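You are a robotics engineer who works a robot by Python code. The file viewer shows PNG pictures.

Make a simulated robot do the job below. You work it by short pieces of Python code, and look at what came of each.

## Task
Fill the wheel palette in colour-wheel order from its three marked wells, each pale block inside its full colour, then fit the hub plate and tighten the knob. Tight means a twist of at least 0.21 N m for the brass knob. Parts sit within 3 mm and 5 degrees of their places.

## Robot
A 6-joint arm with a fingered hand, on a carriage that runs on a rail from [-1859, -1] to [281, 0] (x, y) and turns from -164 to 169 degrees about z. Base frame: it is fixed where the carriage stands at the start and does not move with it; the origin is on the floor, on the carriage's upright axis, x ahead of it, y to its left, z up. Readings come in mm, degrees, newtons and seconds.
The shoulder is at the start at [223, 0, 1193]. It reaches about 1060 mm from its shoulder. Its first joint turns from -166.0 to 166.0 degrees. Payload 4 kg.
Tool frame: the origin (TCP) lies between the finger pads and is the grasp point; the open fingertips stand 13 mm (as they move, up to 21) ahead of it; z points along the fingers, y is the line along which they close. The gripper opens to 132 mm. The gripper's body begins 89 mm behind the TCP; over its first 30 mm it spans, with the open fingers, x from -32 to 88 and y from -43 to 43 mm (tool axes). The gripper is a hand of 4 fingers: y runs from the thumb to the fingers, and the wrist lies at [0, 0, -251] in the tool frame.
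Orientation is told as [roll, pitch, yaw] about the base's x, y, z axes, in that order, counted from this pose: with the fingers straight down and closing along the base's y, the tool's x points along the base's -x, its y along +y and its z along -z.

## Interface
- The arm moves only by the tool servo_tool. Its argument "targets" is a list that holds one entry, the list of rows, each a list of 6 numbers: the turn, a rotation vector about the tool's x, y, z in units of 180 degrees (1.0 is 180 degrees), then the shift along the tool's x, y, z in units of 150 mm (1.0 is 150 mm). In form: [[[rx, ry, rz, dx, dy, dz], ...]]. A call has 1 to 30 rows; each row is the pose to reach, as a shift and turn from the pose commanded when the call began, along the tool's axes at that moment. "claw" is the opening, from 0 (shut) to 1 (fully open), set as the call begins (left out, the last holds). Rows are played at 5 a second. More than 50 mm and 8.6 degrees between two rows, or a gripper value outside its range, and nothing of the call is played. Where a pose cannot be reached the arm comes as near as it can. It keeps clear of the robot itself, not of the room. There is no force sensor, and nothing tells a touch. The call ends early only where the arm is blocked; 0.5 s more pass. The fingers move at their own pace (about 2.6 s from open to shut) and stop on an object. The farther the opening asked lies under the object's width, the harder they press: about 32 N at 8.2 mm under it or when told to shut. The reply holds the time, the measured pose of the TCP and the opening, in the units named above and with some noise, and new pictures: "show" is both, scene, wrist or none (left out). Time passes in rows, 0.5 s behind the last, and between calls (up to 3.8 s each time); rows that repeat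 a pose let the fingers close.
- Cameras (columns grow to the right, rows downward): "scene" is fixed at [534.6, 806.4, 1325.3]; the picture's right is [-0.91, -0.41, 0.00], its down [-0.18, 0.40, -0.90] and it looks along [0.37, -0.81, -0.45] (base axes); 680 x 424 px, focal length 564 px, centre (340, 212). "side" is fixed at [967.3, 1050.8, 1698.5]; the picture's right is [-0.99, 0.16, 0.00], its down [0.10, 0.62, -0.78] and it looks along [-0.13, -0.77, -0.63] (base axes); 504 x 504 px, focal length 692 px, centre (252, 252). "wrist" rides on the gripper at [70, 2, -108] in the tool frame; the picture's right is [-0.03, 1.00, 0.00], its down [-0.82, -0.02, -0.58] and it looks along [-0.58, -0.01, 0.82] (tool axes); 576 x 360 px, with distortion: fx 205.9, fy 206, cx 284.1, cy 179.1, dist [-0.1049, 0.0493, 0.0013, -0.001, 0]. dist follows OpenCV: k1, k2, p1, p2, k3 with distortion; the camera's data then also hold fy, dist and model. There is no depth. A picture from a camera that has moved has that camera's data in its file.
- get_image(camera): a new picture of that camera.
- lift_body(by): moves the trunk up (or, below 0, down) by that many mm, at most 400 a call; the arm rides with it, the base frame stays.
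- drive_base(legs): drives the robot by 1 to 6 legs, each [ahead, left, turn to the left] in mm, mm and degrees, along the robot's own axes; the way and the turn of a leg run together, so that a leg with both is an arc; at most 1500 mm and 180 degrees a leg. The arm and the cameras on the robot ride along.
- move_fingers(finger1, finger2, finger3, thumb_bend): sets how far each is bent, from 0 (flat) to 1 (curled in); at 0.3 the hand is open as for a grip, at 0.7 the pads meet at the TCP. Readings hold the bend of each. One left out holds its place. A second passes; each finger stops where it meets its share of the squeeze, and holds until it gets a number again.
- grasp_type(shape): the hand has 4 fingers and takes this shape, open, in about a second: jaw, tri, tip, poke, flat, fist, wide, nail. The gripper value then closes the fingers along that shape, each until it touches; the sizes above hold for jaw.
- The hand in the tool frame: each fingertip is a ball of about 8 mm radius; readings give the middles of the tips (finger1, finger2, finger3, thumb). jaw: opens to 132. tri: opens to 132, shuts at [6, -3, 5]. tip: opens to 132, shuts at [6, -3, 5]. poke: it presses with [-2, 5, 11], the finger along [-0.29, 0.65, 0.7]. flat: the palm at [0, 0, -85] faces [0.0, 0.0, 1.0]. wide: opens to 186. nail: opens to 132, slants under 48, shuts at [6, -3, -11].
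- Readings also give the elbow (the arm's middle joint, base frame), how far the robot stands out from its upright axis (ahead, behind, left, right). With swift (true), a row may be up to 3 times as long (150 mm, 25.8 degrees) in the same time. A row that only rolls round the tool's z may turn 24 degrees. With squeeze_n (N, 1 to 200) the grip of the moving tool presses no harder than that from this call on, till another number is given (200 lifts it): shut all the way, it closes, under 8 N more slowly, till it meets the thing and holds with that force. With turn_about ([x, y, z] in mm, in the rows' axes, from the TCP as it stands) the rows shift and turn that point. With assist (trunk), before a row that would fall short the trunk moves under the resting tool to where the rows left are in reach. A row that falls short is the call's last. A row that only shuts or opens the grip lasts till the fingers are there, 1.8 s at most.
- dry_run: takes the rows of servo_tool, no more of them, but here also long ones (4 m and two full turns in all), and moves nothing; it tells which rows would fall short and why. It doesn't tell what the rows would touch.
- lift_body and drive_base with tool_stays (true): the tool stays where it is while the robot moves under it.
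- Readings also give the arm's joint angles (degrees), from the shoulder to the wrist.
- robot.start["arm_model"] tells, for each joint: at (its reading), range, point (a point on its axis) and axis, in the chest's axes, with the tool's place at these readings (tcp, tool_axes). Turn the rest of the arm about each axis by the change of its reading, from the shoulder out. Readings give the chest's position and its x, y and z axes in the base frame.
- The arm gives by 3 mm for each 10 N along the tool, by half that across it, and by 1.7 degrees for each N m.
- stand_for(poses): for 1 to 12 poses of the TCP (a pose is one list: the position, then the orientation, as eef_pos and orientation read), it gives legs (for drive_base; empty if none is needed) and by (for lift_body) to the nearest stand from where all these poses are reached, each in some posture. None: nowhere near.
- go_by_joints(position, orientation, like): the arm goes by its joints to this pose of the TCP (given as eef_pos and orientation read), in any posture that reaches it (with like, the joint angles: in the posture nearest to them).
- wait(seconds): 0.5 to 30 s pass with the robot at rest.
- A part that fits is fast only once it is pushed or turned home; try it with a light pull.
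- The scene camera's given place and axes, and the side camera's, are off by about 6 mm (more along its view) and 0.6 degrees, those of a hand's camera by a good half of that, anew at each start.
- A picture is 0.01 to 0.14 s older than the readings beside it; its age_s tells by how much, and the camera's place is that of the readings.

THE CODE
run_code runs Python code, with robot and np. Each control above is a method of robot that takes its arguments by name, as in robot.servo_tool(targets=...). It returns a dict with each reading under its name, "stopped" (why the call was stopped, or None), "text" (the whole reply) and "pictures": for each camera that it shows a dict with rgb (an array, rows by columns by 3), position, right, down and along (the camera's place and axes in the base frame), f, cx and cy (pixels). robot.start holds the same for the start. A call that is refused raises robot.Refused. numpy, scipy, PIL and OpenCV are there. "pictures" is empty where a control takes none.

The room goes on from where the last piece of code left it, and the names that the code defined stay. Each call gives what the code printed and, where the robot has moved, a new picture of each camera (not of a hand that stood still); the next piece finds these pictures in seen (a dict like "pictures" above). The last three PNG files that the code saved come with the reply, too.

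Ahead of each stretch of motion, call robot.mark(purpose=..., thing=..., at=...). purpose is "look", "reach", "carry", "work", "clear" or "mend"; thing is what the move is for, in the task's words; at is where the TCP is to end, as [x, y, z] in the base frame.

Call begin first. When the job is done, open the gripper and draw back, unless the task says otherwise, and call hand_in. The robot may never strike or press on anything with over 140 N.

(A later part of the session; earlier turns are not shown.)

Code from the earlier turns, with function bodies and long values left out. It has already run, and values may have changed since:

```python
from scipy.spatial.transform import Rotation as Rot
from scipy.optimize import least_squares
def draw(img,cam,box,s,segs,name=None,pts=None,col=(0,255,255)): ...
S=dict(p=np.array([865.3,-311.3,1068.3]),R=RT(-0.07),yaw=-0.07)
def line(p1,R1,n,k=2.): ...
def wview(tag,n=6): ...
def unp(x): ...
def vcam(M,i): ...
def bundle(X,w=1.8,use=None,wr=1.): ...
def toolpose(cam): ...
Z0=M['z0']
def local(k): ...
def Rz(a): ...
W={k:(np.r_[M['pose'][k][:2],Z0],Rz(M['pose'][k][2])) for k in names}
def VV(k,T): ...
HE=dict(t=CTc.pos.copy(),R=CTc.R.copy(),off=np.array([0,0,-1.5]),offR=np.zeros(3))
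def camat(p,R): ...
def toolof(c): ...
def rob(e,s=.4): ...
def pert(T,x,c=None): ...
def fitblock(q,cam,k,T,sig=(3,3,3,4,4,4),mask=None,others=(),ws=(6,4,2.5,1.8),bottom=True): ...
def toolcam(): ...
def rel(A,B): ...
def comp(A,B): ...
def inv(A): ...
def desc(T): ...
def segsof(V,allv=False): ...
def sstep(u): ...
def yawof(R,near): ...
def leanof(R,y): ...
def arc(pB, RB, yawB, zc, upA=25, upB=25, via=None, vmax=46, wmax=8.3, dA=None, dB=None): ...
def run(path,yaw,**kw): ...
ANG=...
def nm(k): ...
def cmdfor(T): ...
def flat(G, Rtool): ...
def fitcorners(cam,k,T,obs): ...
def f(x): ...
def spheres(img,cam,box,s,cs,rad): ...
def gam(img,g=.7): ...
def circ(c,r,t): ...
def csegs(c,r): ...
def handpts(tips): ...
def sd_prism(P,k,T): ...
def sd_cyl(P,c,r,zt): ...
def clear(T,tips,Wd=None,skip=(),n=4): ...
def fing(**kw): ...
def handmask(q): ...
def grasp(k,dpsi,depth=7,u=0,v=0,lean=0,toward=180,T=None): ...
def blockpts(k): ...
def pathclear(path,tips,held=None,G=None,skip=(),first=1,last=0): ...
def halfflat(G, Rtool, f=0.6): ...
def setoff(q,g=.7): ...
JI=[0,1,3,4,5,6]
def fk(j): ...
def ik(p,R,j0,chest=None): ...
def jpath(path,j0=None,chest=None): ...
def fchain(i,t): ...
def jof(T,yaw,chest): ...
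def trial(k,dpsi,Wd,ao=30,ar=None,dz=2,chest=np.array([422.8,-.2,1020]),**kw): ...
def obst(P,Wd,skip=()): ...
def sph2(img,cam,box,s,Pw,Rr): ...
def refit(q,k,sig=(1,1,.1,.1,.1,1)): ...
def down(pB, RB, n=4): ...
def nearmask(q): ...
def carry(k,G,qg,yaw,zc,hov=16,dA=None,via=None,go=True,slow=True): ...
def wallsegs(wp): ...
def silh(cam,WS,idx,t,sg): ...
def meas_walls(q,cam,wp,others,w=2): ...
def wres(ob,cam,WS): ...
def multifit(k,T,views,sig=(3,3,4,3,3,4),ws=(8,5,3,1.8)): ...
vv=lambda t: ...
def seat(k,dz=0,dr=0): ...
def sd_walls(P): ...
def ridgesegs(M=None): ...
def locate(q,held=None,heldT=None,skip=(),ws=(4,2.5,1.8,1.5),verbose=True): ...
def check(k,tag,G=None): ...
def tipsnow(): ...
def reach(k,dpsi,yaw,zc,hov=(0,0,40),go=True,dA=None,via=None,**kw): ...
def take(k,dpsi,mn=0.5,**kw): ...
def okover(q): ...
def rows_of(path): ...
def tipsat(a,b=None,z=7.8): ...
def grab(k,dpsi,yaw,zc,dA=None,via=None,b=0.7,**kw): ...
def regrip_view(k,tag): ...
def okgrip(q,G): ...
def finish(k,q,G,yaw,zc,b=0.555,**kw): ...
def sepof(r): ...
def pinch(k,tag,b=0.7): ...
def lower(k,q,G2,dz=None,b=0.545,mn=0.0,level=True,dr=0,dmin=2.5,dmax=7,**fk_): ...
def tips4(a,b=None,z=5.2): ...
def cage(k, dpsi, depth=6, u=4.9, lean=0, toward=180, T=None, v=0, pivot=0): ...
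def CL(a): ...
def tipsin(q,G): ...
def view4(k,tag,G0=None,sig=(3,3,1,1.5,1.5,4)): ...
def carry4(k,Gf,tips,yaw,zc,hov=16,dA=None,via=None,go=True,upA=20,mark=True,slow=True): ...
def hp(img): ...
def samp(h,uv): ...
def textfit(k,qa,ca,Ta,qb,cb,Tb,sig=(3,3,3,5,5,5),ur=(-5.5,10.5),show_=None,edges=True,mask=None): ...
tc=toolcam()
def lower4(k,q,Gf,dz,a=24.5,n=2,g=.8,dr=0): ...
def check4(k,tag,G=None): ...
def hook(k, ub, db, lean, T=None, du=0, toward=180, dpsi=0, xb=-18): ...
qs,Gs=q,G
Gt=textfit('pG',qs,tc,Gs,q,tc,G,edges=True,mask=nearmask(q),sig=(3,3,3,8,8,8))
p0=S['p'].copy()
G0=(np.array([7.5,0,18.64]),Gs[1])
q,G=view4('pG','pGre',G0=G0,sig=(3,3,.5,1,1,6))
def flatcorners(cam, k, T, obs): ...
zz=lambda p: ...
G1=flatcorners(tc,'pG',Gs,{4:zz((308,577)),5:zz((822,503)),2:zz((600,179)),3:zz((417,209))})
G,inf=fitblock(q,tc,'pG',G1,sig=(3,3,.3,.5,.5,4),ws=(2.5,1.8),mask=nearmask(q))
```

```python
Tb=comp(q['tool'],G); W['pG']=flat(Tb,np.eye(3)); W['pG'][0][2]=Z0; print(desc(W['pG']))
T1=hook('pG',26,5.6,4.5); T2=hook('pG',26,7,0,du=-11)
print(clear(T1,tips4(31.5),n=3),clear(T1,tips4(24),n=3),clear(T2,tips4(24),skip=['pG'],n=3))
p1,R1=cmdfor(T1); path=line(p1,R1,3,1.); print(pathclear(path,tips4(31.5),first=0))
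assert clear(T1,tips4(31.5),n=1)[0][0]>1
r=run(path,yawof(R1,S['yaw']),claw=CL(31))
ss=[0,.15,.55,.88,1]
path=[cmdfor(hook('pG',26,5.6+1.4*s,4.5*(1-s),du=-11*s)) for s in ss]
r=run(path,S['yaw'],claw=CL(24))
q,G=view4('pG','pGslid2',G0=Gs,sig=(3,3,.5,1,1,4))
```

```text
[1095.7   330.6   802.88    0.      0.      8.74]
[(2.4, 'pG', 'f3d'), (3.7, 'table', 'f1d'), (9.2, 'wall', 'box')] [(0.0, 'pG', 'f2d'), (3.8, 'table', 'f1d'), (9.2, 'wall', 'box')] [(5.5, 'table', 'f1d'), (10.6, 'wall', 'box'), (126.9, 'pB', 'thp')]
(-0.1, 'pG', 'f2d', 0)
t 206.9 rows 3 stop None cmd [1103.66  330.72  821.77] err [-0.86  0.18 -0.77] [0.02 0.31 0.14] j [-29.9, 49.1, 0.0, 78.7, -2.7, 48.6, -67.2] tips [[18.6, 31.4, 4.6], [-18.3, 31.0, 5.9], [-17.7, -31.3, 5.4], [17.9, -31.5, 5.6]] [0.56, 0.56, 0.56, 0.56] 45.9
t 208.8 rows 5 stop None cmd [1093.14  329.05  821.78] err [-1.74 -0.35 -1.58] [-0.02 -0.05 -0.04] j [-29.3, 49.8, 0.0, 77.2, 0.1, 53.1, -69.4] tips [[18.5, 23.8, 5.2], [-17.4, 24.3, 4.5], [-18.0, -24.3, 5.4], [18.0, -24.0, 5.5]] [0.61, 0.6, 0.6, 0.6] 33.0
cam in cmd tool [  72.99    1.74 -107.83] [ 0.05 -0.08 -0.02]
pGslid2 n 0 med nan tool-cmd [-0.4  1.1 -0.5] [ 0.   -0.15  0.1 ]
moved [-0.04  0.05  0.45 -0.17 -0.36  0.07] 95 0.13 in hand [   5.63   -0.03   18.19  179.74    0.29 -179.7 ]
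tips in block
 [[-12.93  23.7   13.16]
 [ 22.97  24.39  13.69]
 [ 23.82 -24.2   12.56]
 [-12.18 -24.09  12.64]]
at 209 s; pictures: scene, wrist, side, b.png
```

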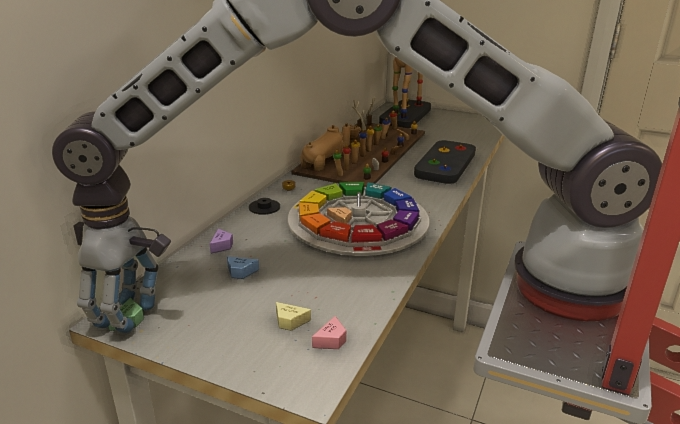

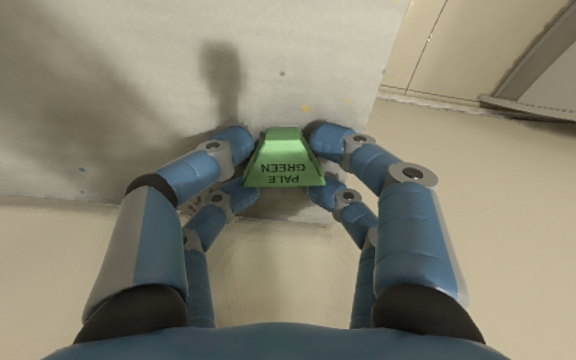

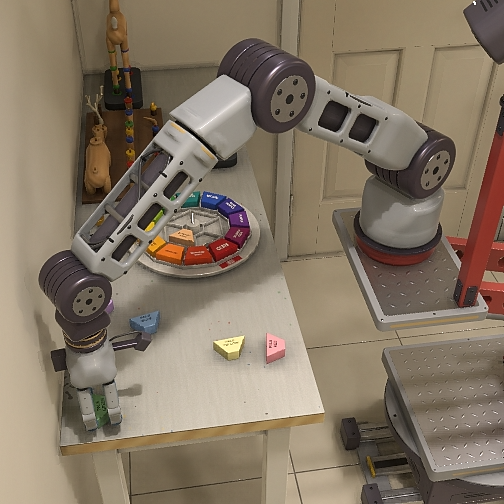

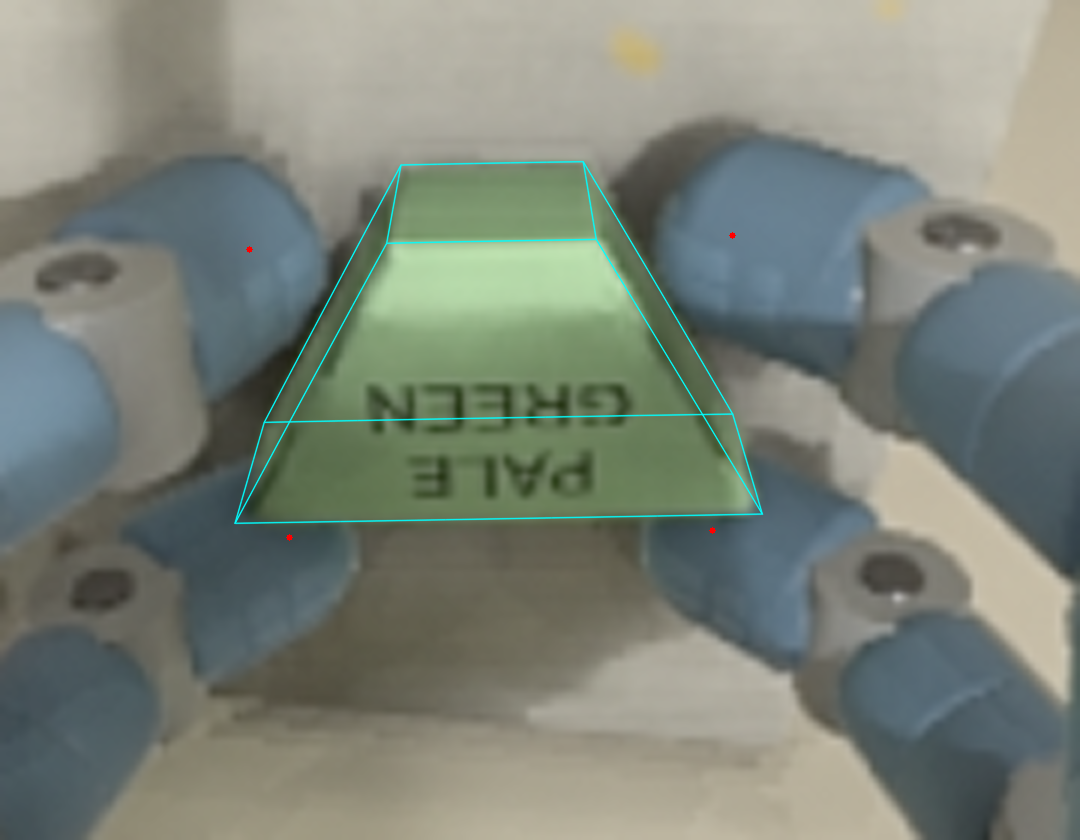

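```python
qs2=q; Gs2=textfit('pG',qs,tc,Gs,q,tc,Gs,edges=False,sig=(3,3,.5,.5,.5,3)); print(desc(Gs2))
r=run([(S['p'],S['R'])]*2,S['yaw'],claw=CL(14))
q,G=view4('pG','pGgrip2',G0=Gs2,sig=(3,3,.7,1.5,1.5,4))
Gt=textfit('pG',qs,tc,Gs,q,tc,Gs2,edges=True,mask=nearmask(q),sig=(3,3,1,4,4,4)); print(desc(Gt)); print(tipsin(q,Gt))
draw(gam(q['img']),tc,(200,100,380,240),6,segsof(VV('pG',Gt),True),'b.png',pts=np.array(q['read']['fingertips']));
```

```text
text [ 0.25  1.21 -0.   -0.26 -0.42 -0.08] sd [0.19 0.03 0.29 0.44 0.45 0.33] ncc 0.89
[   5.32    1.11   18.64  179.64    0.35 -179.55]
t 210.4 rows 2 stop None cmd [1093.14  329.05  821.78] err [-1.74 -0.25 -1.78] [-0.02 -0.05 -0.04] j [-29.4, 49.8, 0.0, 77.2, 0.0, 53.1, -69.4] tips [[17.9, 17.9, 4.6], [-17.9, 6.4, 2.1], [-18.2, -7.3, 0.7], [18.2, -17.7, 4.8]] [0.64, 0.72, 0.72, 0.64] 17.6
cam in cmd tool [  72.97    1.84 -107.63] [ 0.06 -0.08 -0.02]
pGgrip2 n 0 med nan tool-cmd [-0.4  1.1 -0.5] [ 0.   -0.15  0.1 ]
moved [ 0.74  0.   -0.17  0.23  0.29 -0.45] 81 0.14 in hand [   4.66    1.17   18.81  179.88    0.06 -179.1 ]
tips in block
 [[-13.49  16.49  14.26]
 [ 22.49   5.55  16.7 ]
 [ 23.01  -8.15  18.07]
 [-13.23 -19.11  13.98]]
text [ 0.83 -0.33  0.39 -1.72 -1.64 -0.99] sd [0.22 0.04 0.33 0.86 0.6  0.47] ncc 0.889
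[   4.03    0.28   18.22  177.95    2.   -178.6 ]
[[-13.81  16.76  14.72]
 [ 22.33   6.11  15.58]
 [ 23.01  -7.62  16.47]
 [-13.24 -18.8   13.23]]
at 210 s; pictures: scene, wrist, side, b.png
```

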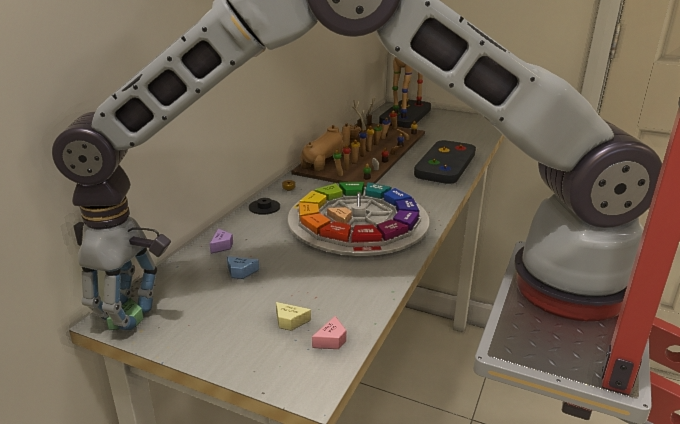

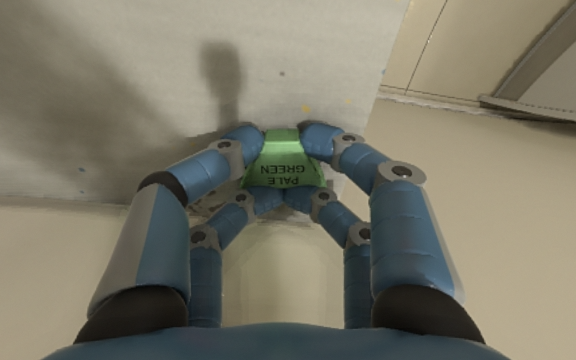

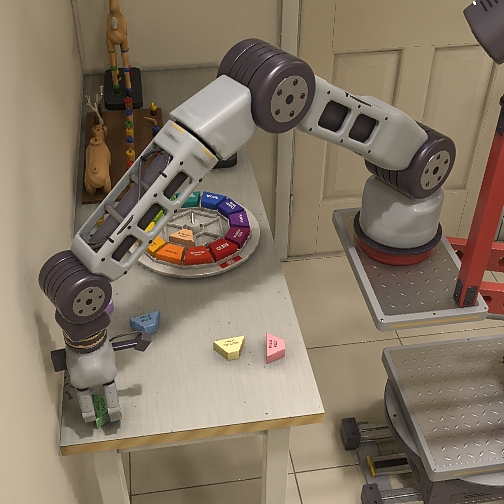

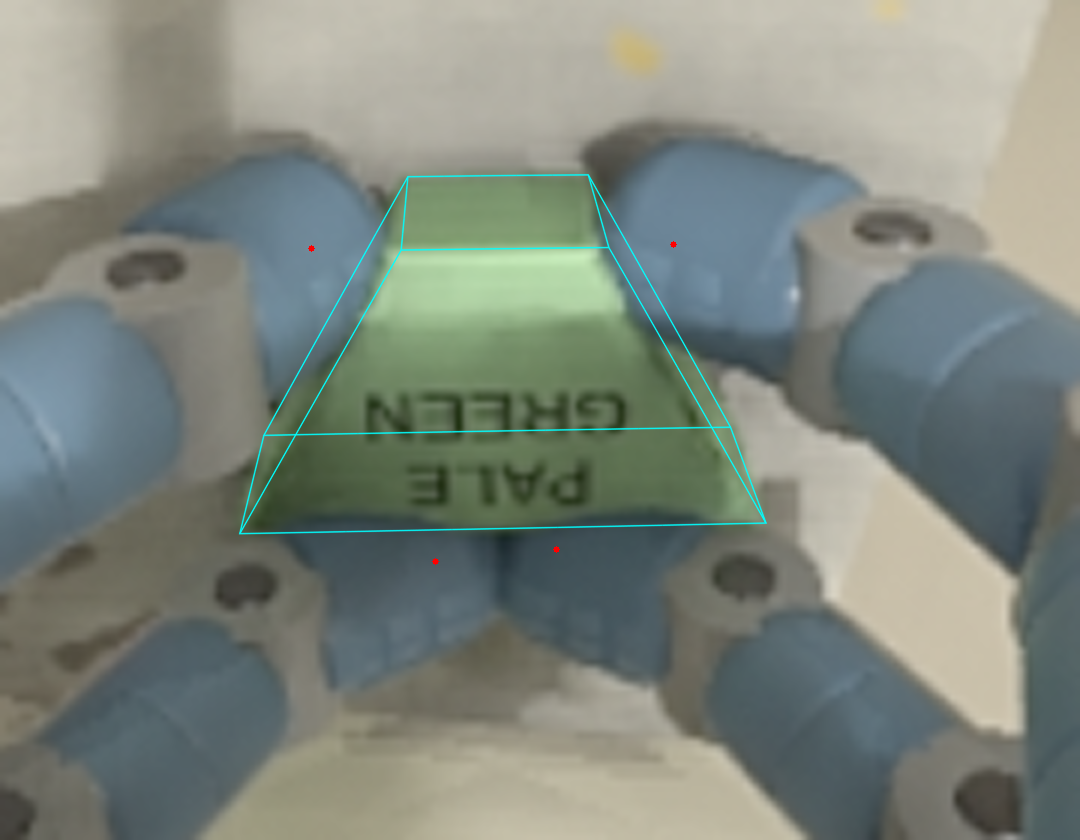

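```python
Gg=flat((np.array([4.3,.7,18.6]),Gs2[1]),q['tool'][1]); qg=q
HE['off']=np.array([-0.6,0.0,-0.6])
path=carry4('pG',Gg,tipsnow(),-60,885,dA=(-.15,0,1),via=(1035,60),go=False)
q,G2=carry4('pG',Gg,tipsnow(),-60,885,dA=(-.15,0,1),via=(1035,60))
Gt=textfit('pG',qs,tc,Gs,q,tc,G2,edges=True,mask=nearmask(q),sig=(3,3,1,4,4,4)); print(desc(Gt)); print(desc(rel(seat('pG',16),comp(q['tool'],Gt))))
```

```text
rows 18 clear (6.1, 'stud', 'thd', 14) jmin [-29.  21.  77.  -0.  33. -70.] jmax [ 19.  50. 122.   0.  56. -49.]
rows 18 clear (6.1, 'stud', 'thd', 14) jmin [-29.  21.  77.  -0.  33. -70.] jmax [ 19.  50. 122.   0.  56. -49.]
t 214.5 rows 18 stop None cmd [ 928.81 -148.32  850.08] err [-0.81  0.42  0.02] [ 0.09 -0.1  -0.03] j [19.1, 24.0, 0.0, 122.8, 0.1, 33.2, -49.6] tips [[17.1, 16.8, 5.1], [-17.9, 6.4, 2.1], [-18.0, -6.2, 2.2], [18.2, -17.7, 4.8]] [0.65, 0.72, 0.72, 0.64] 16.6
cam in cmd tool [  71.88   -0.33 -108.72] [-0.17  0.02 -0.02]
slip [ 0.54 -1.14 -0.39  0.94  0.26  1.61] 107 0.4
pGover n 656 med 0.12 tool-cmd [-0.23  0.28  0.17] [0.21 0.02 0.07]
block vs hover [ 0.32 -0.42  0.4   0.91  0.52  1.58]
tips in block
 [[-12.87  17.36  13.55]
 [ 21.9    6.31  16.88]
 [ 21.74  -6.29  16.98]
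 [-14.67 -17.1   14.41]]
text [-0.76  1.24  1.5  -0.74  0.12 -1.41] sd [0.24 0.04 0.35 0.8  0.59 0.47] ncc 0.933
[   4.75    0.91   17.47 -179.8    -0.38 -179.75]
[-0.49  0.56  1.92  0.16  0.64  0.17]
at 215 s; pictures: scene, wrist, side, a.png, b.png
```

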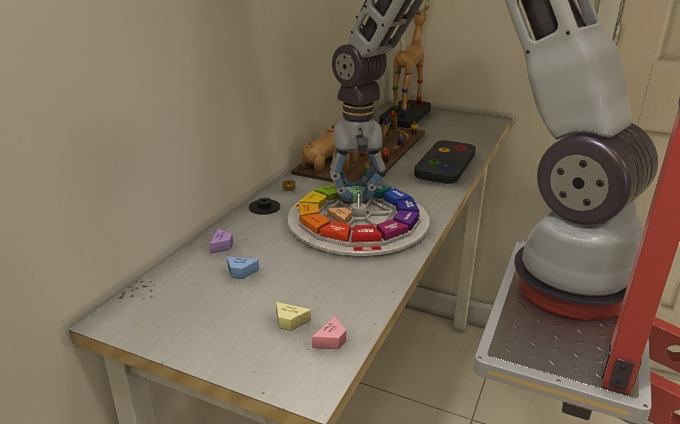

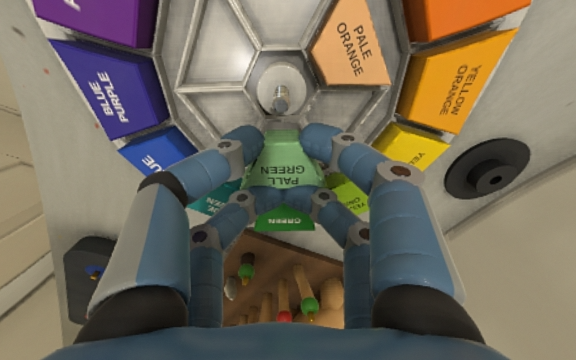

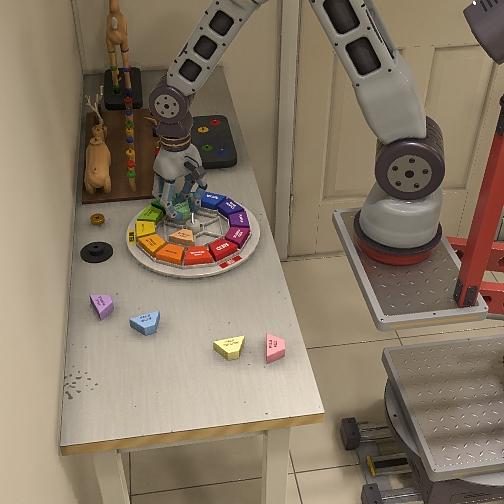

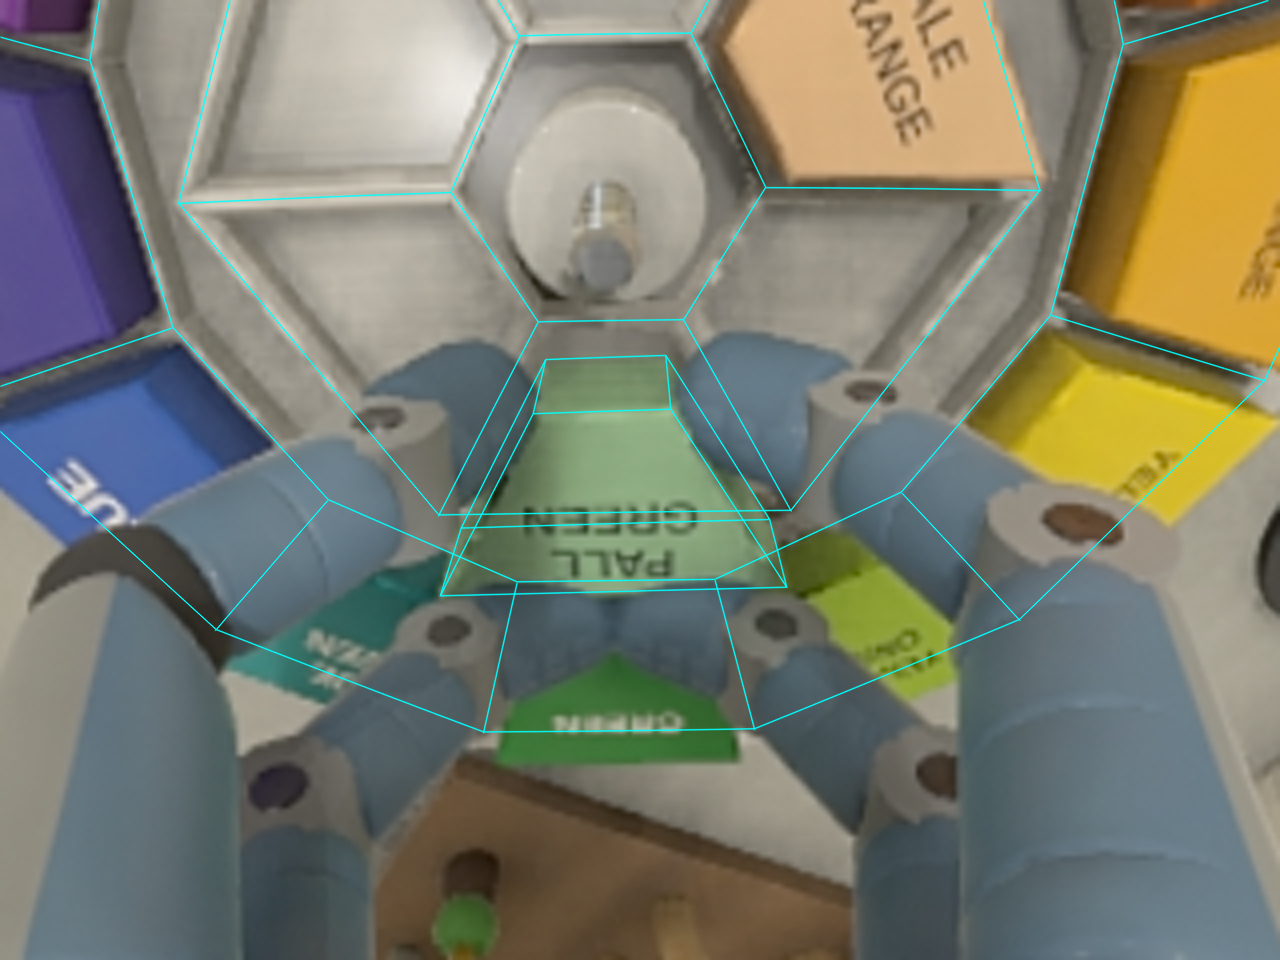

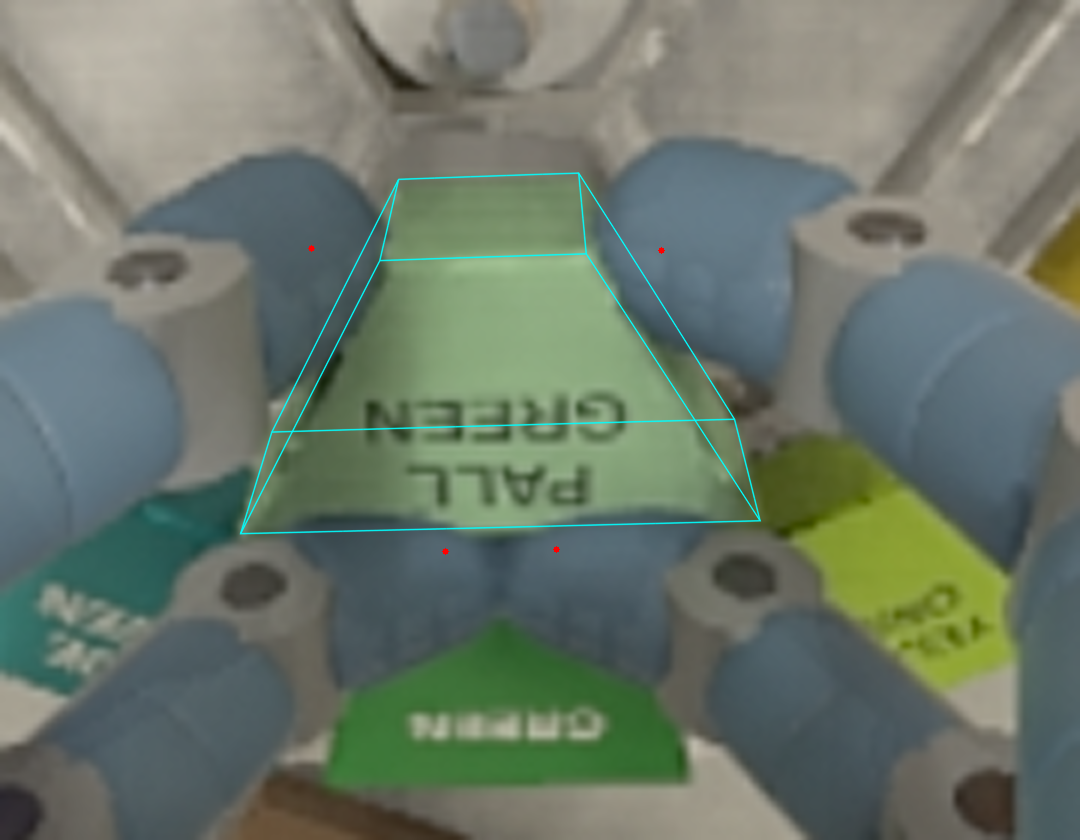

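```python
qstud=q
Gf=flat((np.array([4.1,.3,18.6]),Gg[1]),q['tool'][1]); print(desc(Gf))
x=lower4('pG',q,Gf,3.2,a=23.5,g=.7,n=1)
```

```text
[   4.02    0.31   18.6  -179.96    0.27 -179.55]
at release [(0.6, 'ribs', 'f1d'), (7.4, 'G', 'f3d'), (8.3, 'BG', 'f3d'), (9.0, 'pal', 'f1d')] open [(0.6, 'BG', 'f3d'), (1.1, 'ribs', 'f2d'), (1.7, 'YG', 'f2d'), (8.8, 'pal', 'f2d')]
t 215.6 rows 4 stop None cmd [ 928.83 -148.01  836.72] err [-1.93  0.71 -0.02] [-0.12 -0.27 -0.03] j [19.1, 25.6, 0.0, 123.1, 0.1, 31.3, -49.6] tips [[17.1, 16.8, 5.1], [-17.9, 6.4, 2.1], [-18.0, -6.2, 2.2], [18.2, -17.7, 4.8]] [0.65, 0.72, 0.72, 0.64] 16.6
t 217.2 rows 1 stop None cmd [ 928.83 -148.01  836.72] err [-1.83  0.51  0.38] [-0.21 -0.32 -0.03] j [19.1, 25.6, 0.0, 123.1, 0.0, 31.3, -49.6] tips [[18.7, 23.6, 4.9], [-19.2, 25.7, 5.3], [-18.2, -22.6, 4.3], [18.6, -23.7, 4.7]] [0.6, 0.59, 0.61, 0.61] 30.5
cam in cmd tool [  69.8     0.82 -107.16] [-0.23 -0.36  0.  ]
pGfree n 719 med 0.13 tool-cmd [-0.18 -0.16  0.02] [ 0.03 -0.12  0.06]
pG off seat [-0.89 -0.04  0.29  0.17 -1.28  0.28] n 75 med 0.2
at 217 s; pictures: scene, wrist, side, a.png
```

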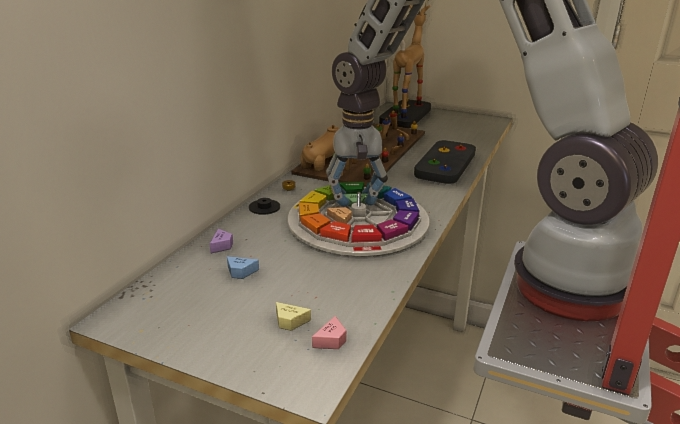

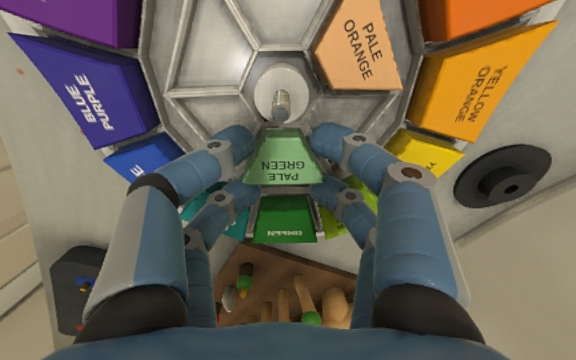

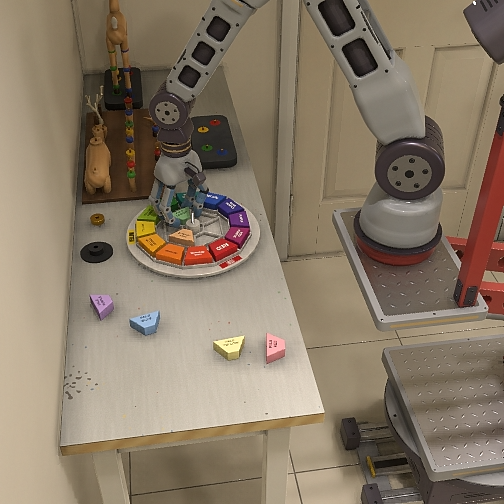

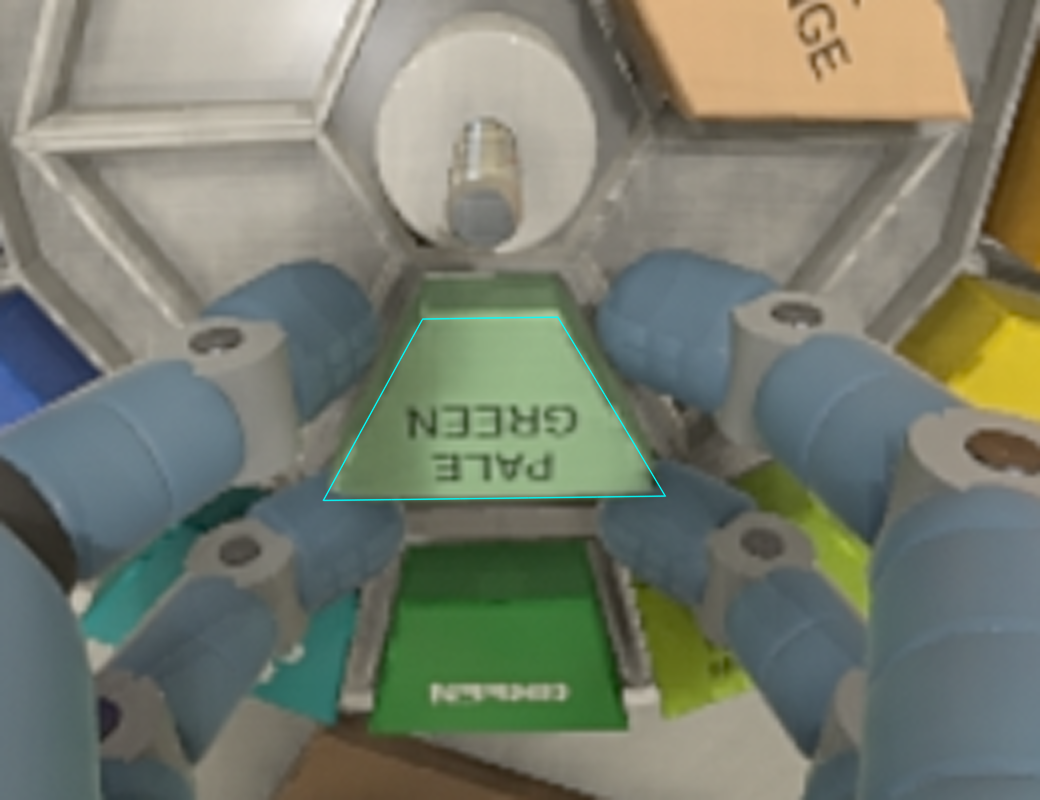

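```python
def leave(k,out=0.8):
    a=np.radians(ANG[k]); return np.array([np.cos(a)*out,np.sin(a)*out,2.5])
def reach4(k,T,yaw,zc,prev=None,hov=(0,0,30),a=24.5,via=None,go=True,claw=False):
    pB,RB=cmdfor(T); yaw=yawof(RB,yaw); p0=S['p'].copy(); first=[]
    if prev: first=[(p0+leave(prev),S['R'])]; S['p']=first[0][0]
    path=first+arc(pB+hov,RB,yaw,zc,upA=24,upB=3,via=via); S['p']=p0
    pc=pathclear(path,tips4(a),first=3); J=jpath(path)
    print('rows',len(path),'clear',pc,'at grip',clear(T,tips4(a)),'jmin',J.min(0)[JI].round(),'jmax',J.max(0)[JI].round())
    if not go: return path
    assert pc[0]>2.5 and J[:,3].max()<146 and np.abs(J[:,6]).max()<170
    robot.mark(purpose='reach',thing=nm(k),at=[float(v) for v in pB])
    r=run(path,yaw,**({'claw':CL(a)} if claw else {}))
    q=wview(k+'hover',4); q['mask']=handmask(q); c=locate(q); inf=refit(q,k); print('refit',inf['x'],inf['n'],desc(W[k]))
    draw(gam(q['img']),c,(140,40,440,280),4,segsof(VV(k,W[k]),True),'a.png')
    return q
HE['off']=np.array([-0.4,0.9,-0.3])
T=hook('pP',26.2,5.6,4)
q=reach4('pP',T,20,882,prev='pG',hov=(-4,0,30))
```

```text
rows 15 clear (7.1, 'stud', 'thd', 3) at grip [(0.3, 'pP', 'f2d'), (3.9, 'table', 'f1d'), (13.8, 'wall', 'box'), (24.1, 'pB', 'f1m')] jmin [  -9.   22.   98.   -1.   32. -101.] jmax [ 19.  37. 123.   0.  43. -50.]
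t 220.6 rows 15 stop None cmd [1094.65   89.47  851.79] err [-0.05  1.83 -0.49] [-0.05  0.21 -0.09] j [-9.1, 37.0, 0.0, 97.8, -1.0, 41.7, -100.1] tips [[18.7, 23.6, 4.9], [-18.1, 22.9, 5.0], [-18.2, -22.6, 4.3], [18.6, -23.7, 4.7]] [0.6, 0.61, 0.61, 0.61] 30.2
cam in cmd tool [  69.2     2.71 -108.18] [-0.12  0.17  0.27]
pPhover n 210 med 0.22 tool-cmd [0.7  0.82 0.18] [ 0.08 -0.09 -0.02]
refit [ 0.04 -0.83  0.   -0.01 -0.02 -0.35] 105 [1091.2    86.78  802.88    0.      0.     19.8 ]
at 221 s; pictures: scene, wrist, side, a.png
```

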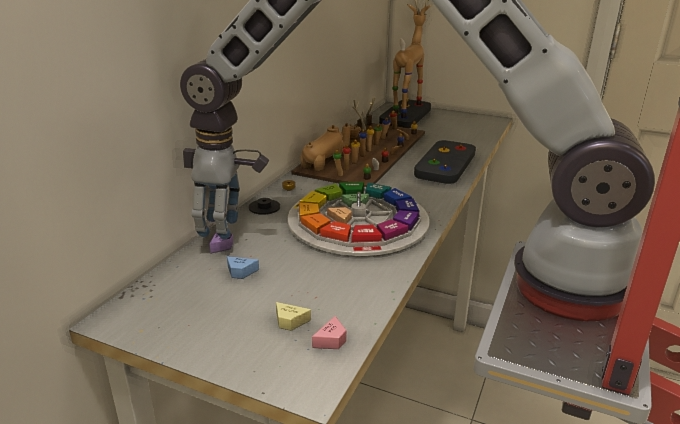

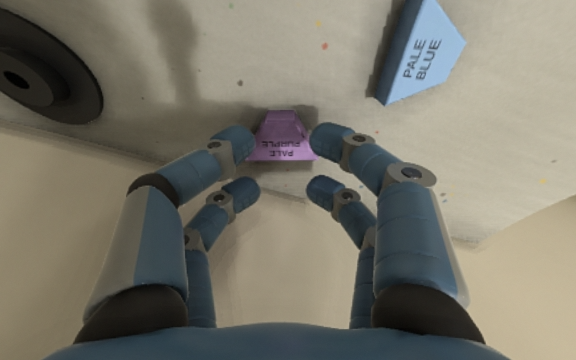

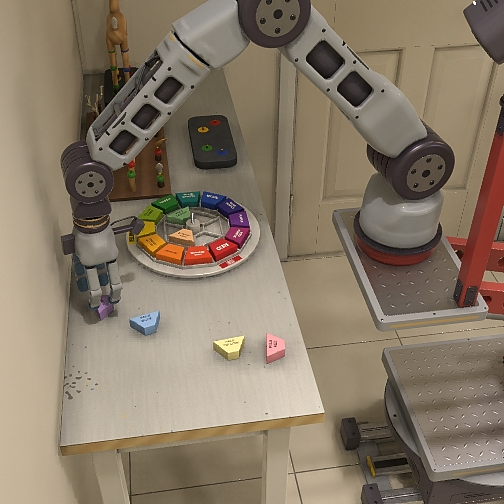

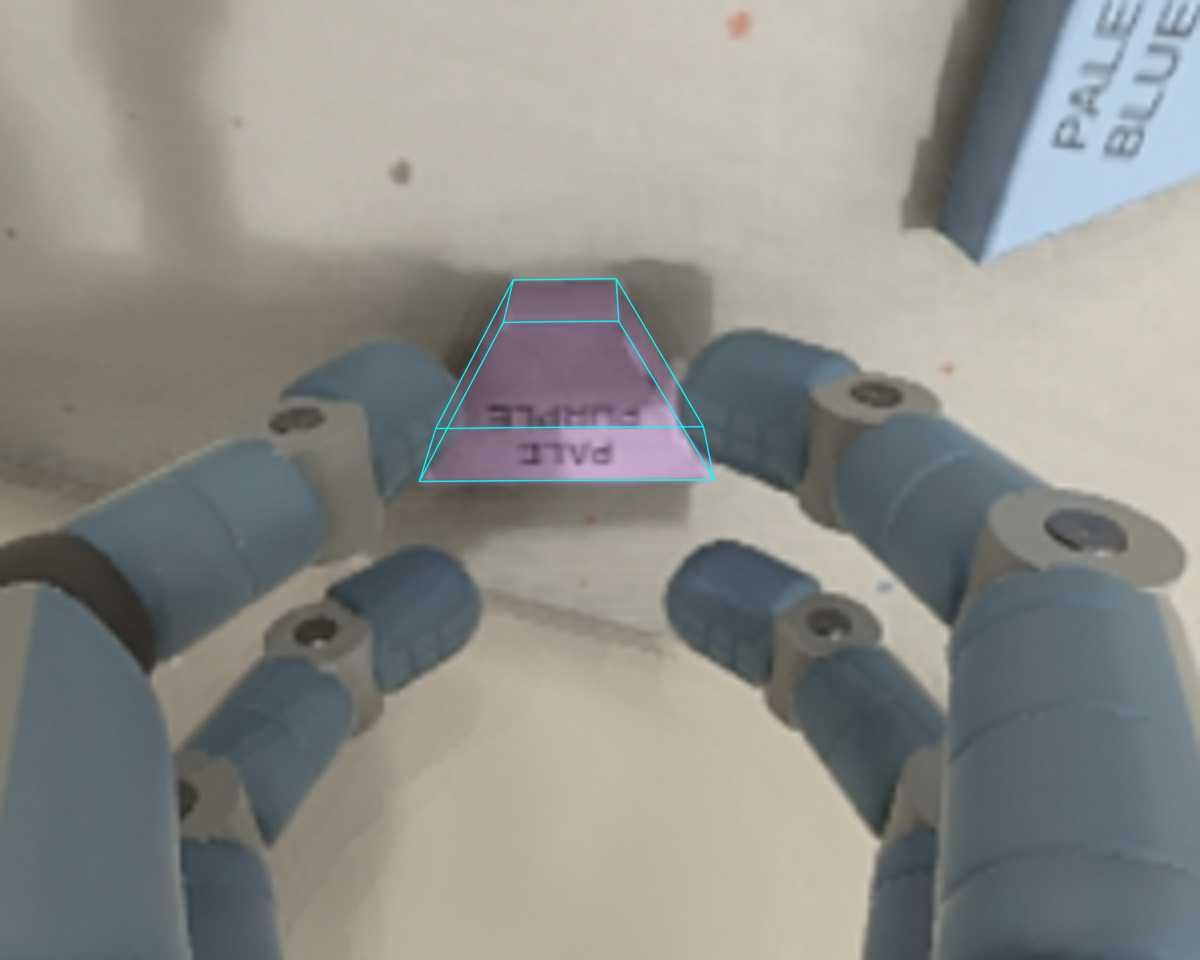

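```python
qh=q; setoff(q,.8); print(HE['off'])
def cagegrip(k,qh,lean0=0,dpsi=0,xb=-18,db=7,pull=5.5,ub=25.8):
    T1=hook(k,ub,db-.36*lean0,lean0,dpsi=dpsi,xb=xb); p1,R1=cmdfor(T1)
    Ts=[hook(k,ub,db-.36*lean0*(1-s),lean0*(1-s),du=-pull*s,dpsi=dpsi,xb=xb) for s in(.35,.8,1)]
    print(clear(T1,tipsnow(),n=3),clear(Ts[-1],tipsnow(),skip=[k],n=3))
    assert clear(T1,tipsnow(),skip=[k],n=1)[0][0]>2
    r=run(down(p1,R1,4)+[cmdfor(t) for t in Ts],S['yaw'])
    r=run([(S['p'],S['R'])]*2,S['yaw'],claw=CL(14))
    G0=rel(Ts[-1],W[k]); G0=(np.array([-np.sign(xb)*4.6,0,G0[0][2]]),G0[1])
    q=wview(k+'grip',4); q['mask']=handmask(q); locate(q,skip=[k])
    G,inf=fitblock(q,tc,k,G0,sig=(3,3,.7,1.5,1.5,4),ws=(5,3,1.8),mask=nearmask(q)); print('edges',inf['x'],inf['n'],round(inf['med'],2),desc(G))
    Gt=textfit(k,qh,qh['loc'],W[k],q,tc,G0,edges=True,mask=nearmask(q),sig=(3,3,.5,3,3,4)); print(desc(Gt)); print(tipsin(q,Gt))
    draw(gam(q['img']),tc,(200,100,380,240),6,segsof(VV(k,Gt),True),'b.png',pts=np.array(q['read']['fingertips']))
    return q,G,Gt
q,G,Gt=cagegrip('pP',qh,lean0=2.5,pull=6)
```

```text
[0.48 0.84 0.09]
[(0.1, 'pP', 'f2d'), (4.8, 'table', 'f1d'), (10.6, 'wall', 'box')] [(5.7, 'table', 'f2d'), (11.0, 'wall', 'box'), (24.9, 'pB', 'f1m')]
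t 222.5 rows 7 stop None cmd [1092.41   86.55  821.19] err [ 0.79  0.25 -0.79] [-0.   -0.15  0.1 ] j [-8.6, 40.9, 0.0, 95.8, -0.1, 43.4, -101.3] tips [[18.7, 23.6, 4.9], [-18.1, 22.9, 5.0], [-18.2, -22.6, 4.3], [18.6, -23.7, 4.7]] [0.6, 0.61, 0.61, 0.61] 30.2
t 224.1 rows 2 stop None cmd [1092.41   86.55  821.19] err [ 0.79  0.35 -0.99] [-0.   -0.15  0.1 ] j [-8.6, 40.9, 0.0, 95.8, -0.1, 43.3, -101.3] tips [[17.8, 18.4, 5.7], [-17.9, 6.2, 2.1], [-18.2, -5.9, 2.4], [17.7, -16.8, 5.1]] [0.64, 0.72, 0.72, 0.64] 16.5
cam in cmd tool [  71.48    3.24 -105.93] [ 0.05 -0.15 -0.17]
pPgrip n 183 med 0.22 tool-cmd [ 0.36 -0.88  0.12] [-0.06 -0.12  0.11]
edges [-1.14  0.05  0.92 -0.26  0.6  -1.4 ] 87 0.47 [   5.91   -0.02   17.48  179.73   -0.59 -178.6 ]
text [ 0.13  0.88  0.79  3.34  0.58 -0.13] sd [0.22 0.04 0.32 0.78 0.58 0.43] ncc 0.79
[   4.63    1.82   17.59 -176.66   -0.59 -179.89]
[[-13.32  17.21  10.76]
 [ 22.36   5.33  15.43]
 [ 22.69  -6.77  15.84]
 [-13.16 -17.9   13.42]]
at 224 s; pictures: scene, wrist, side, b.png
```

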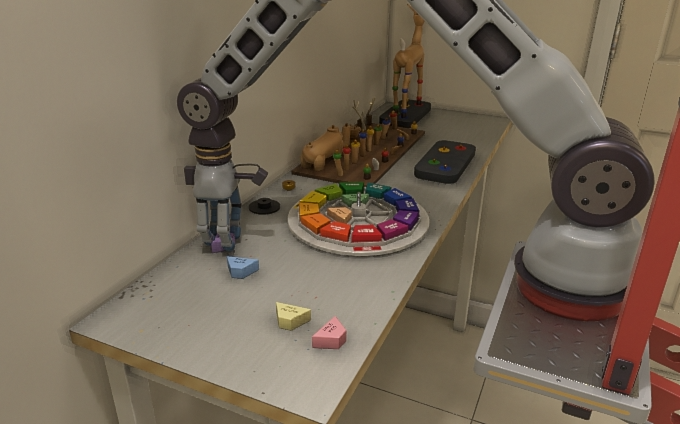

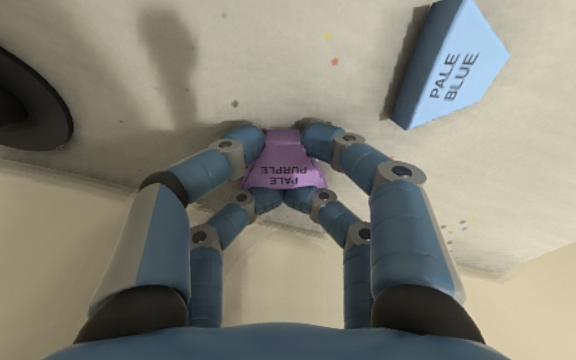

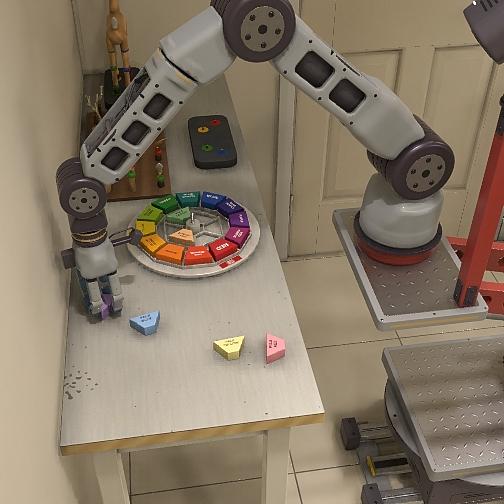

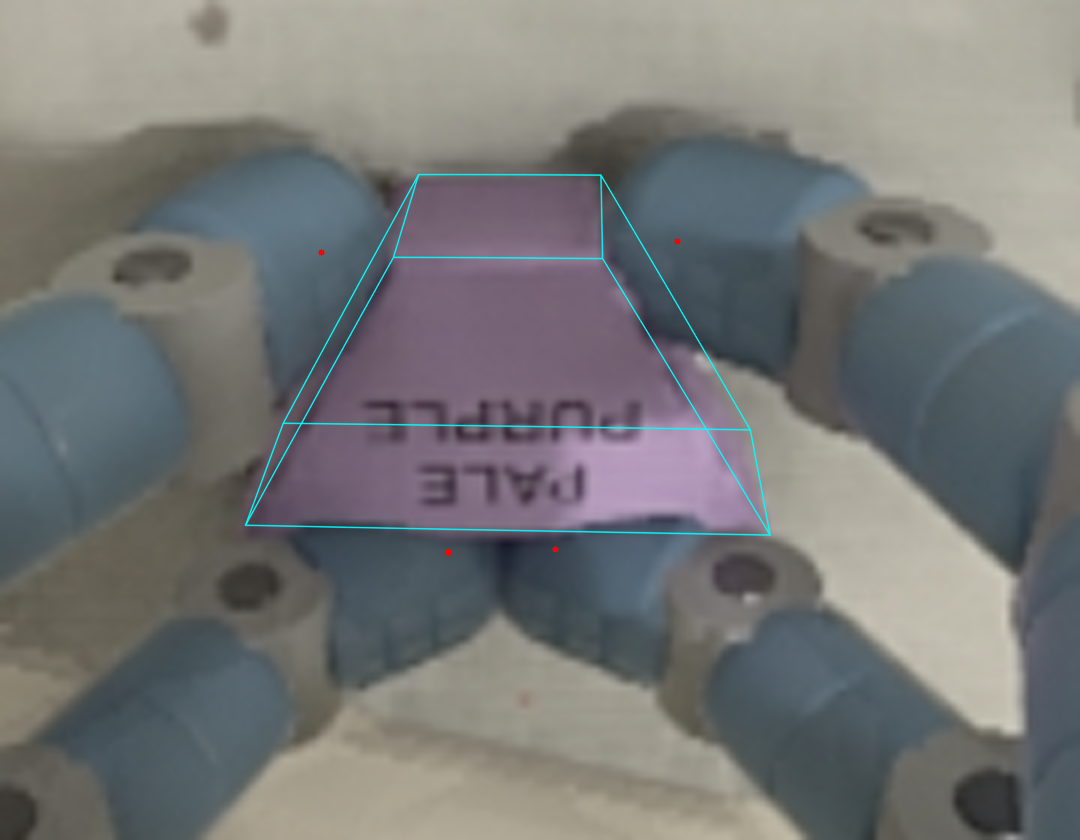

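```python
Gg=flat((np.array([4.1,.9,18.3]),Rot.from_euler('xyz',[180,0,-179.2],degrees=True).as_matrix()),q['tool'][1]); qg=q
HE['off']=np.array([-0.5,0.1,-0.3])
path=carry4('pP',Gg,tipsnow(),-180,886,dA=(-.15,0,1),via=(915,20),go=False)
q,G2=carry4('pP',Gg,tipsnow(),-180,886,dA=(-.15,0,1),via=(915,20))
Gt=textfit('pP',qg,tc,Gg,q,tc,Gg,edges=False,mask=nearmask(q),sig=(3,3,1,4,4,4)); print(desc(Gt)); print(desc(rel(seat('pP',16),comp(q['tool'],Gt))))
```

```text
rows 28 clear (6.8, 'stud', 'f1d', 25) jmin [  -8.   14.   96.    0.   28. -101.] jmax [ 17.  41. 135.   0.  47.  72.]
rows 28 clear (6.8, 'stud', 'f1d', 25) jmin [  -8.   14.   96.    0.   28. -101.] jmax [ 17.  41. 135.   0.  47.  72.]
t 230.1 rows 28 stop None cmd [ 863.15 -108.91  849.48] err [ 0.35  1.11 -1.28] [0.15 0.1  0.12] j [16.7, 17.8, 0.0, 135.1, 0.1, 27.4, 72.4] tips [[17.8, 18.4, 5.7], [-17.9, 6.2, 2.1], [-18.5, -6.6, 1.1], [17.7, -16.8, 5.1]] [0.64, 0.72, 0.72, 0.64] 16.5
cam in cmd tool [  68.26    0.93 -106.24] [ 0.03 -0.13 -0.04]
slip [ 0.65  0.91 -0.14  0.36  2.8  -3.61] 88 0.33
pPover n 634 med 0.16 tool-cmd [-0.39  0.76 -2.11] [ 0.05  0.13 -0.01]
block vs hover [-0.15  0.37 -1.95  0.23  2.53 -3.71]
tips in block
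 [[-15.41  15.42  11.9 ]
 [ 20.9    6.03  17.31]
 [ 22.43  -6.68  18.46]
 [-12.65 -19.66  12.83]]
text [ 0.46  0.03 -0.38  0.49  1.13  0.57] sd [0.26 0.04 0.38 0.77 0.86 0.44] ncc 0.868
[   3.94    1.08   18.68 -179.46   -1.08 -179.77]
[ 0.13 -0.5  -2.21  0.44  0.86  0.46]
at 230 s; pictures: scene, wrist, side, a.png, b.png
```

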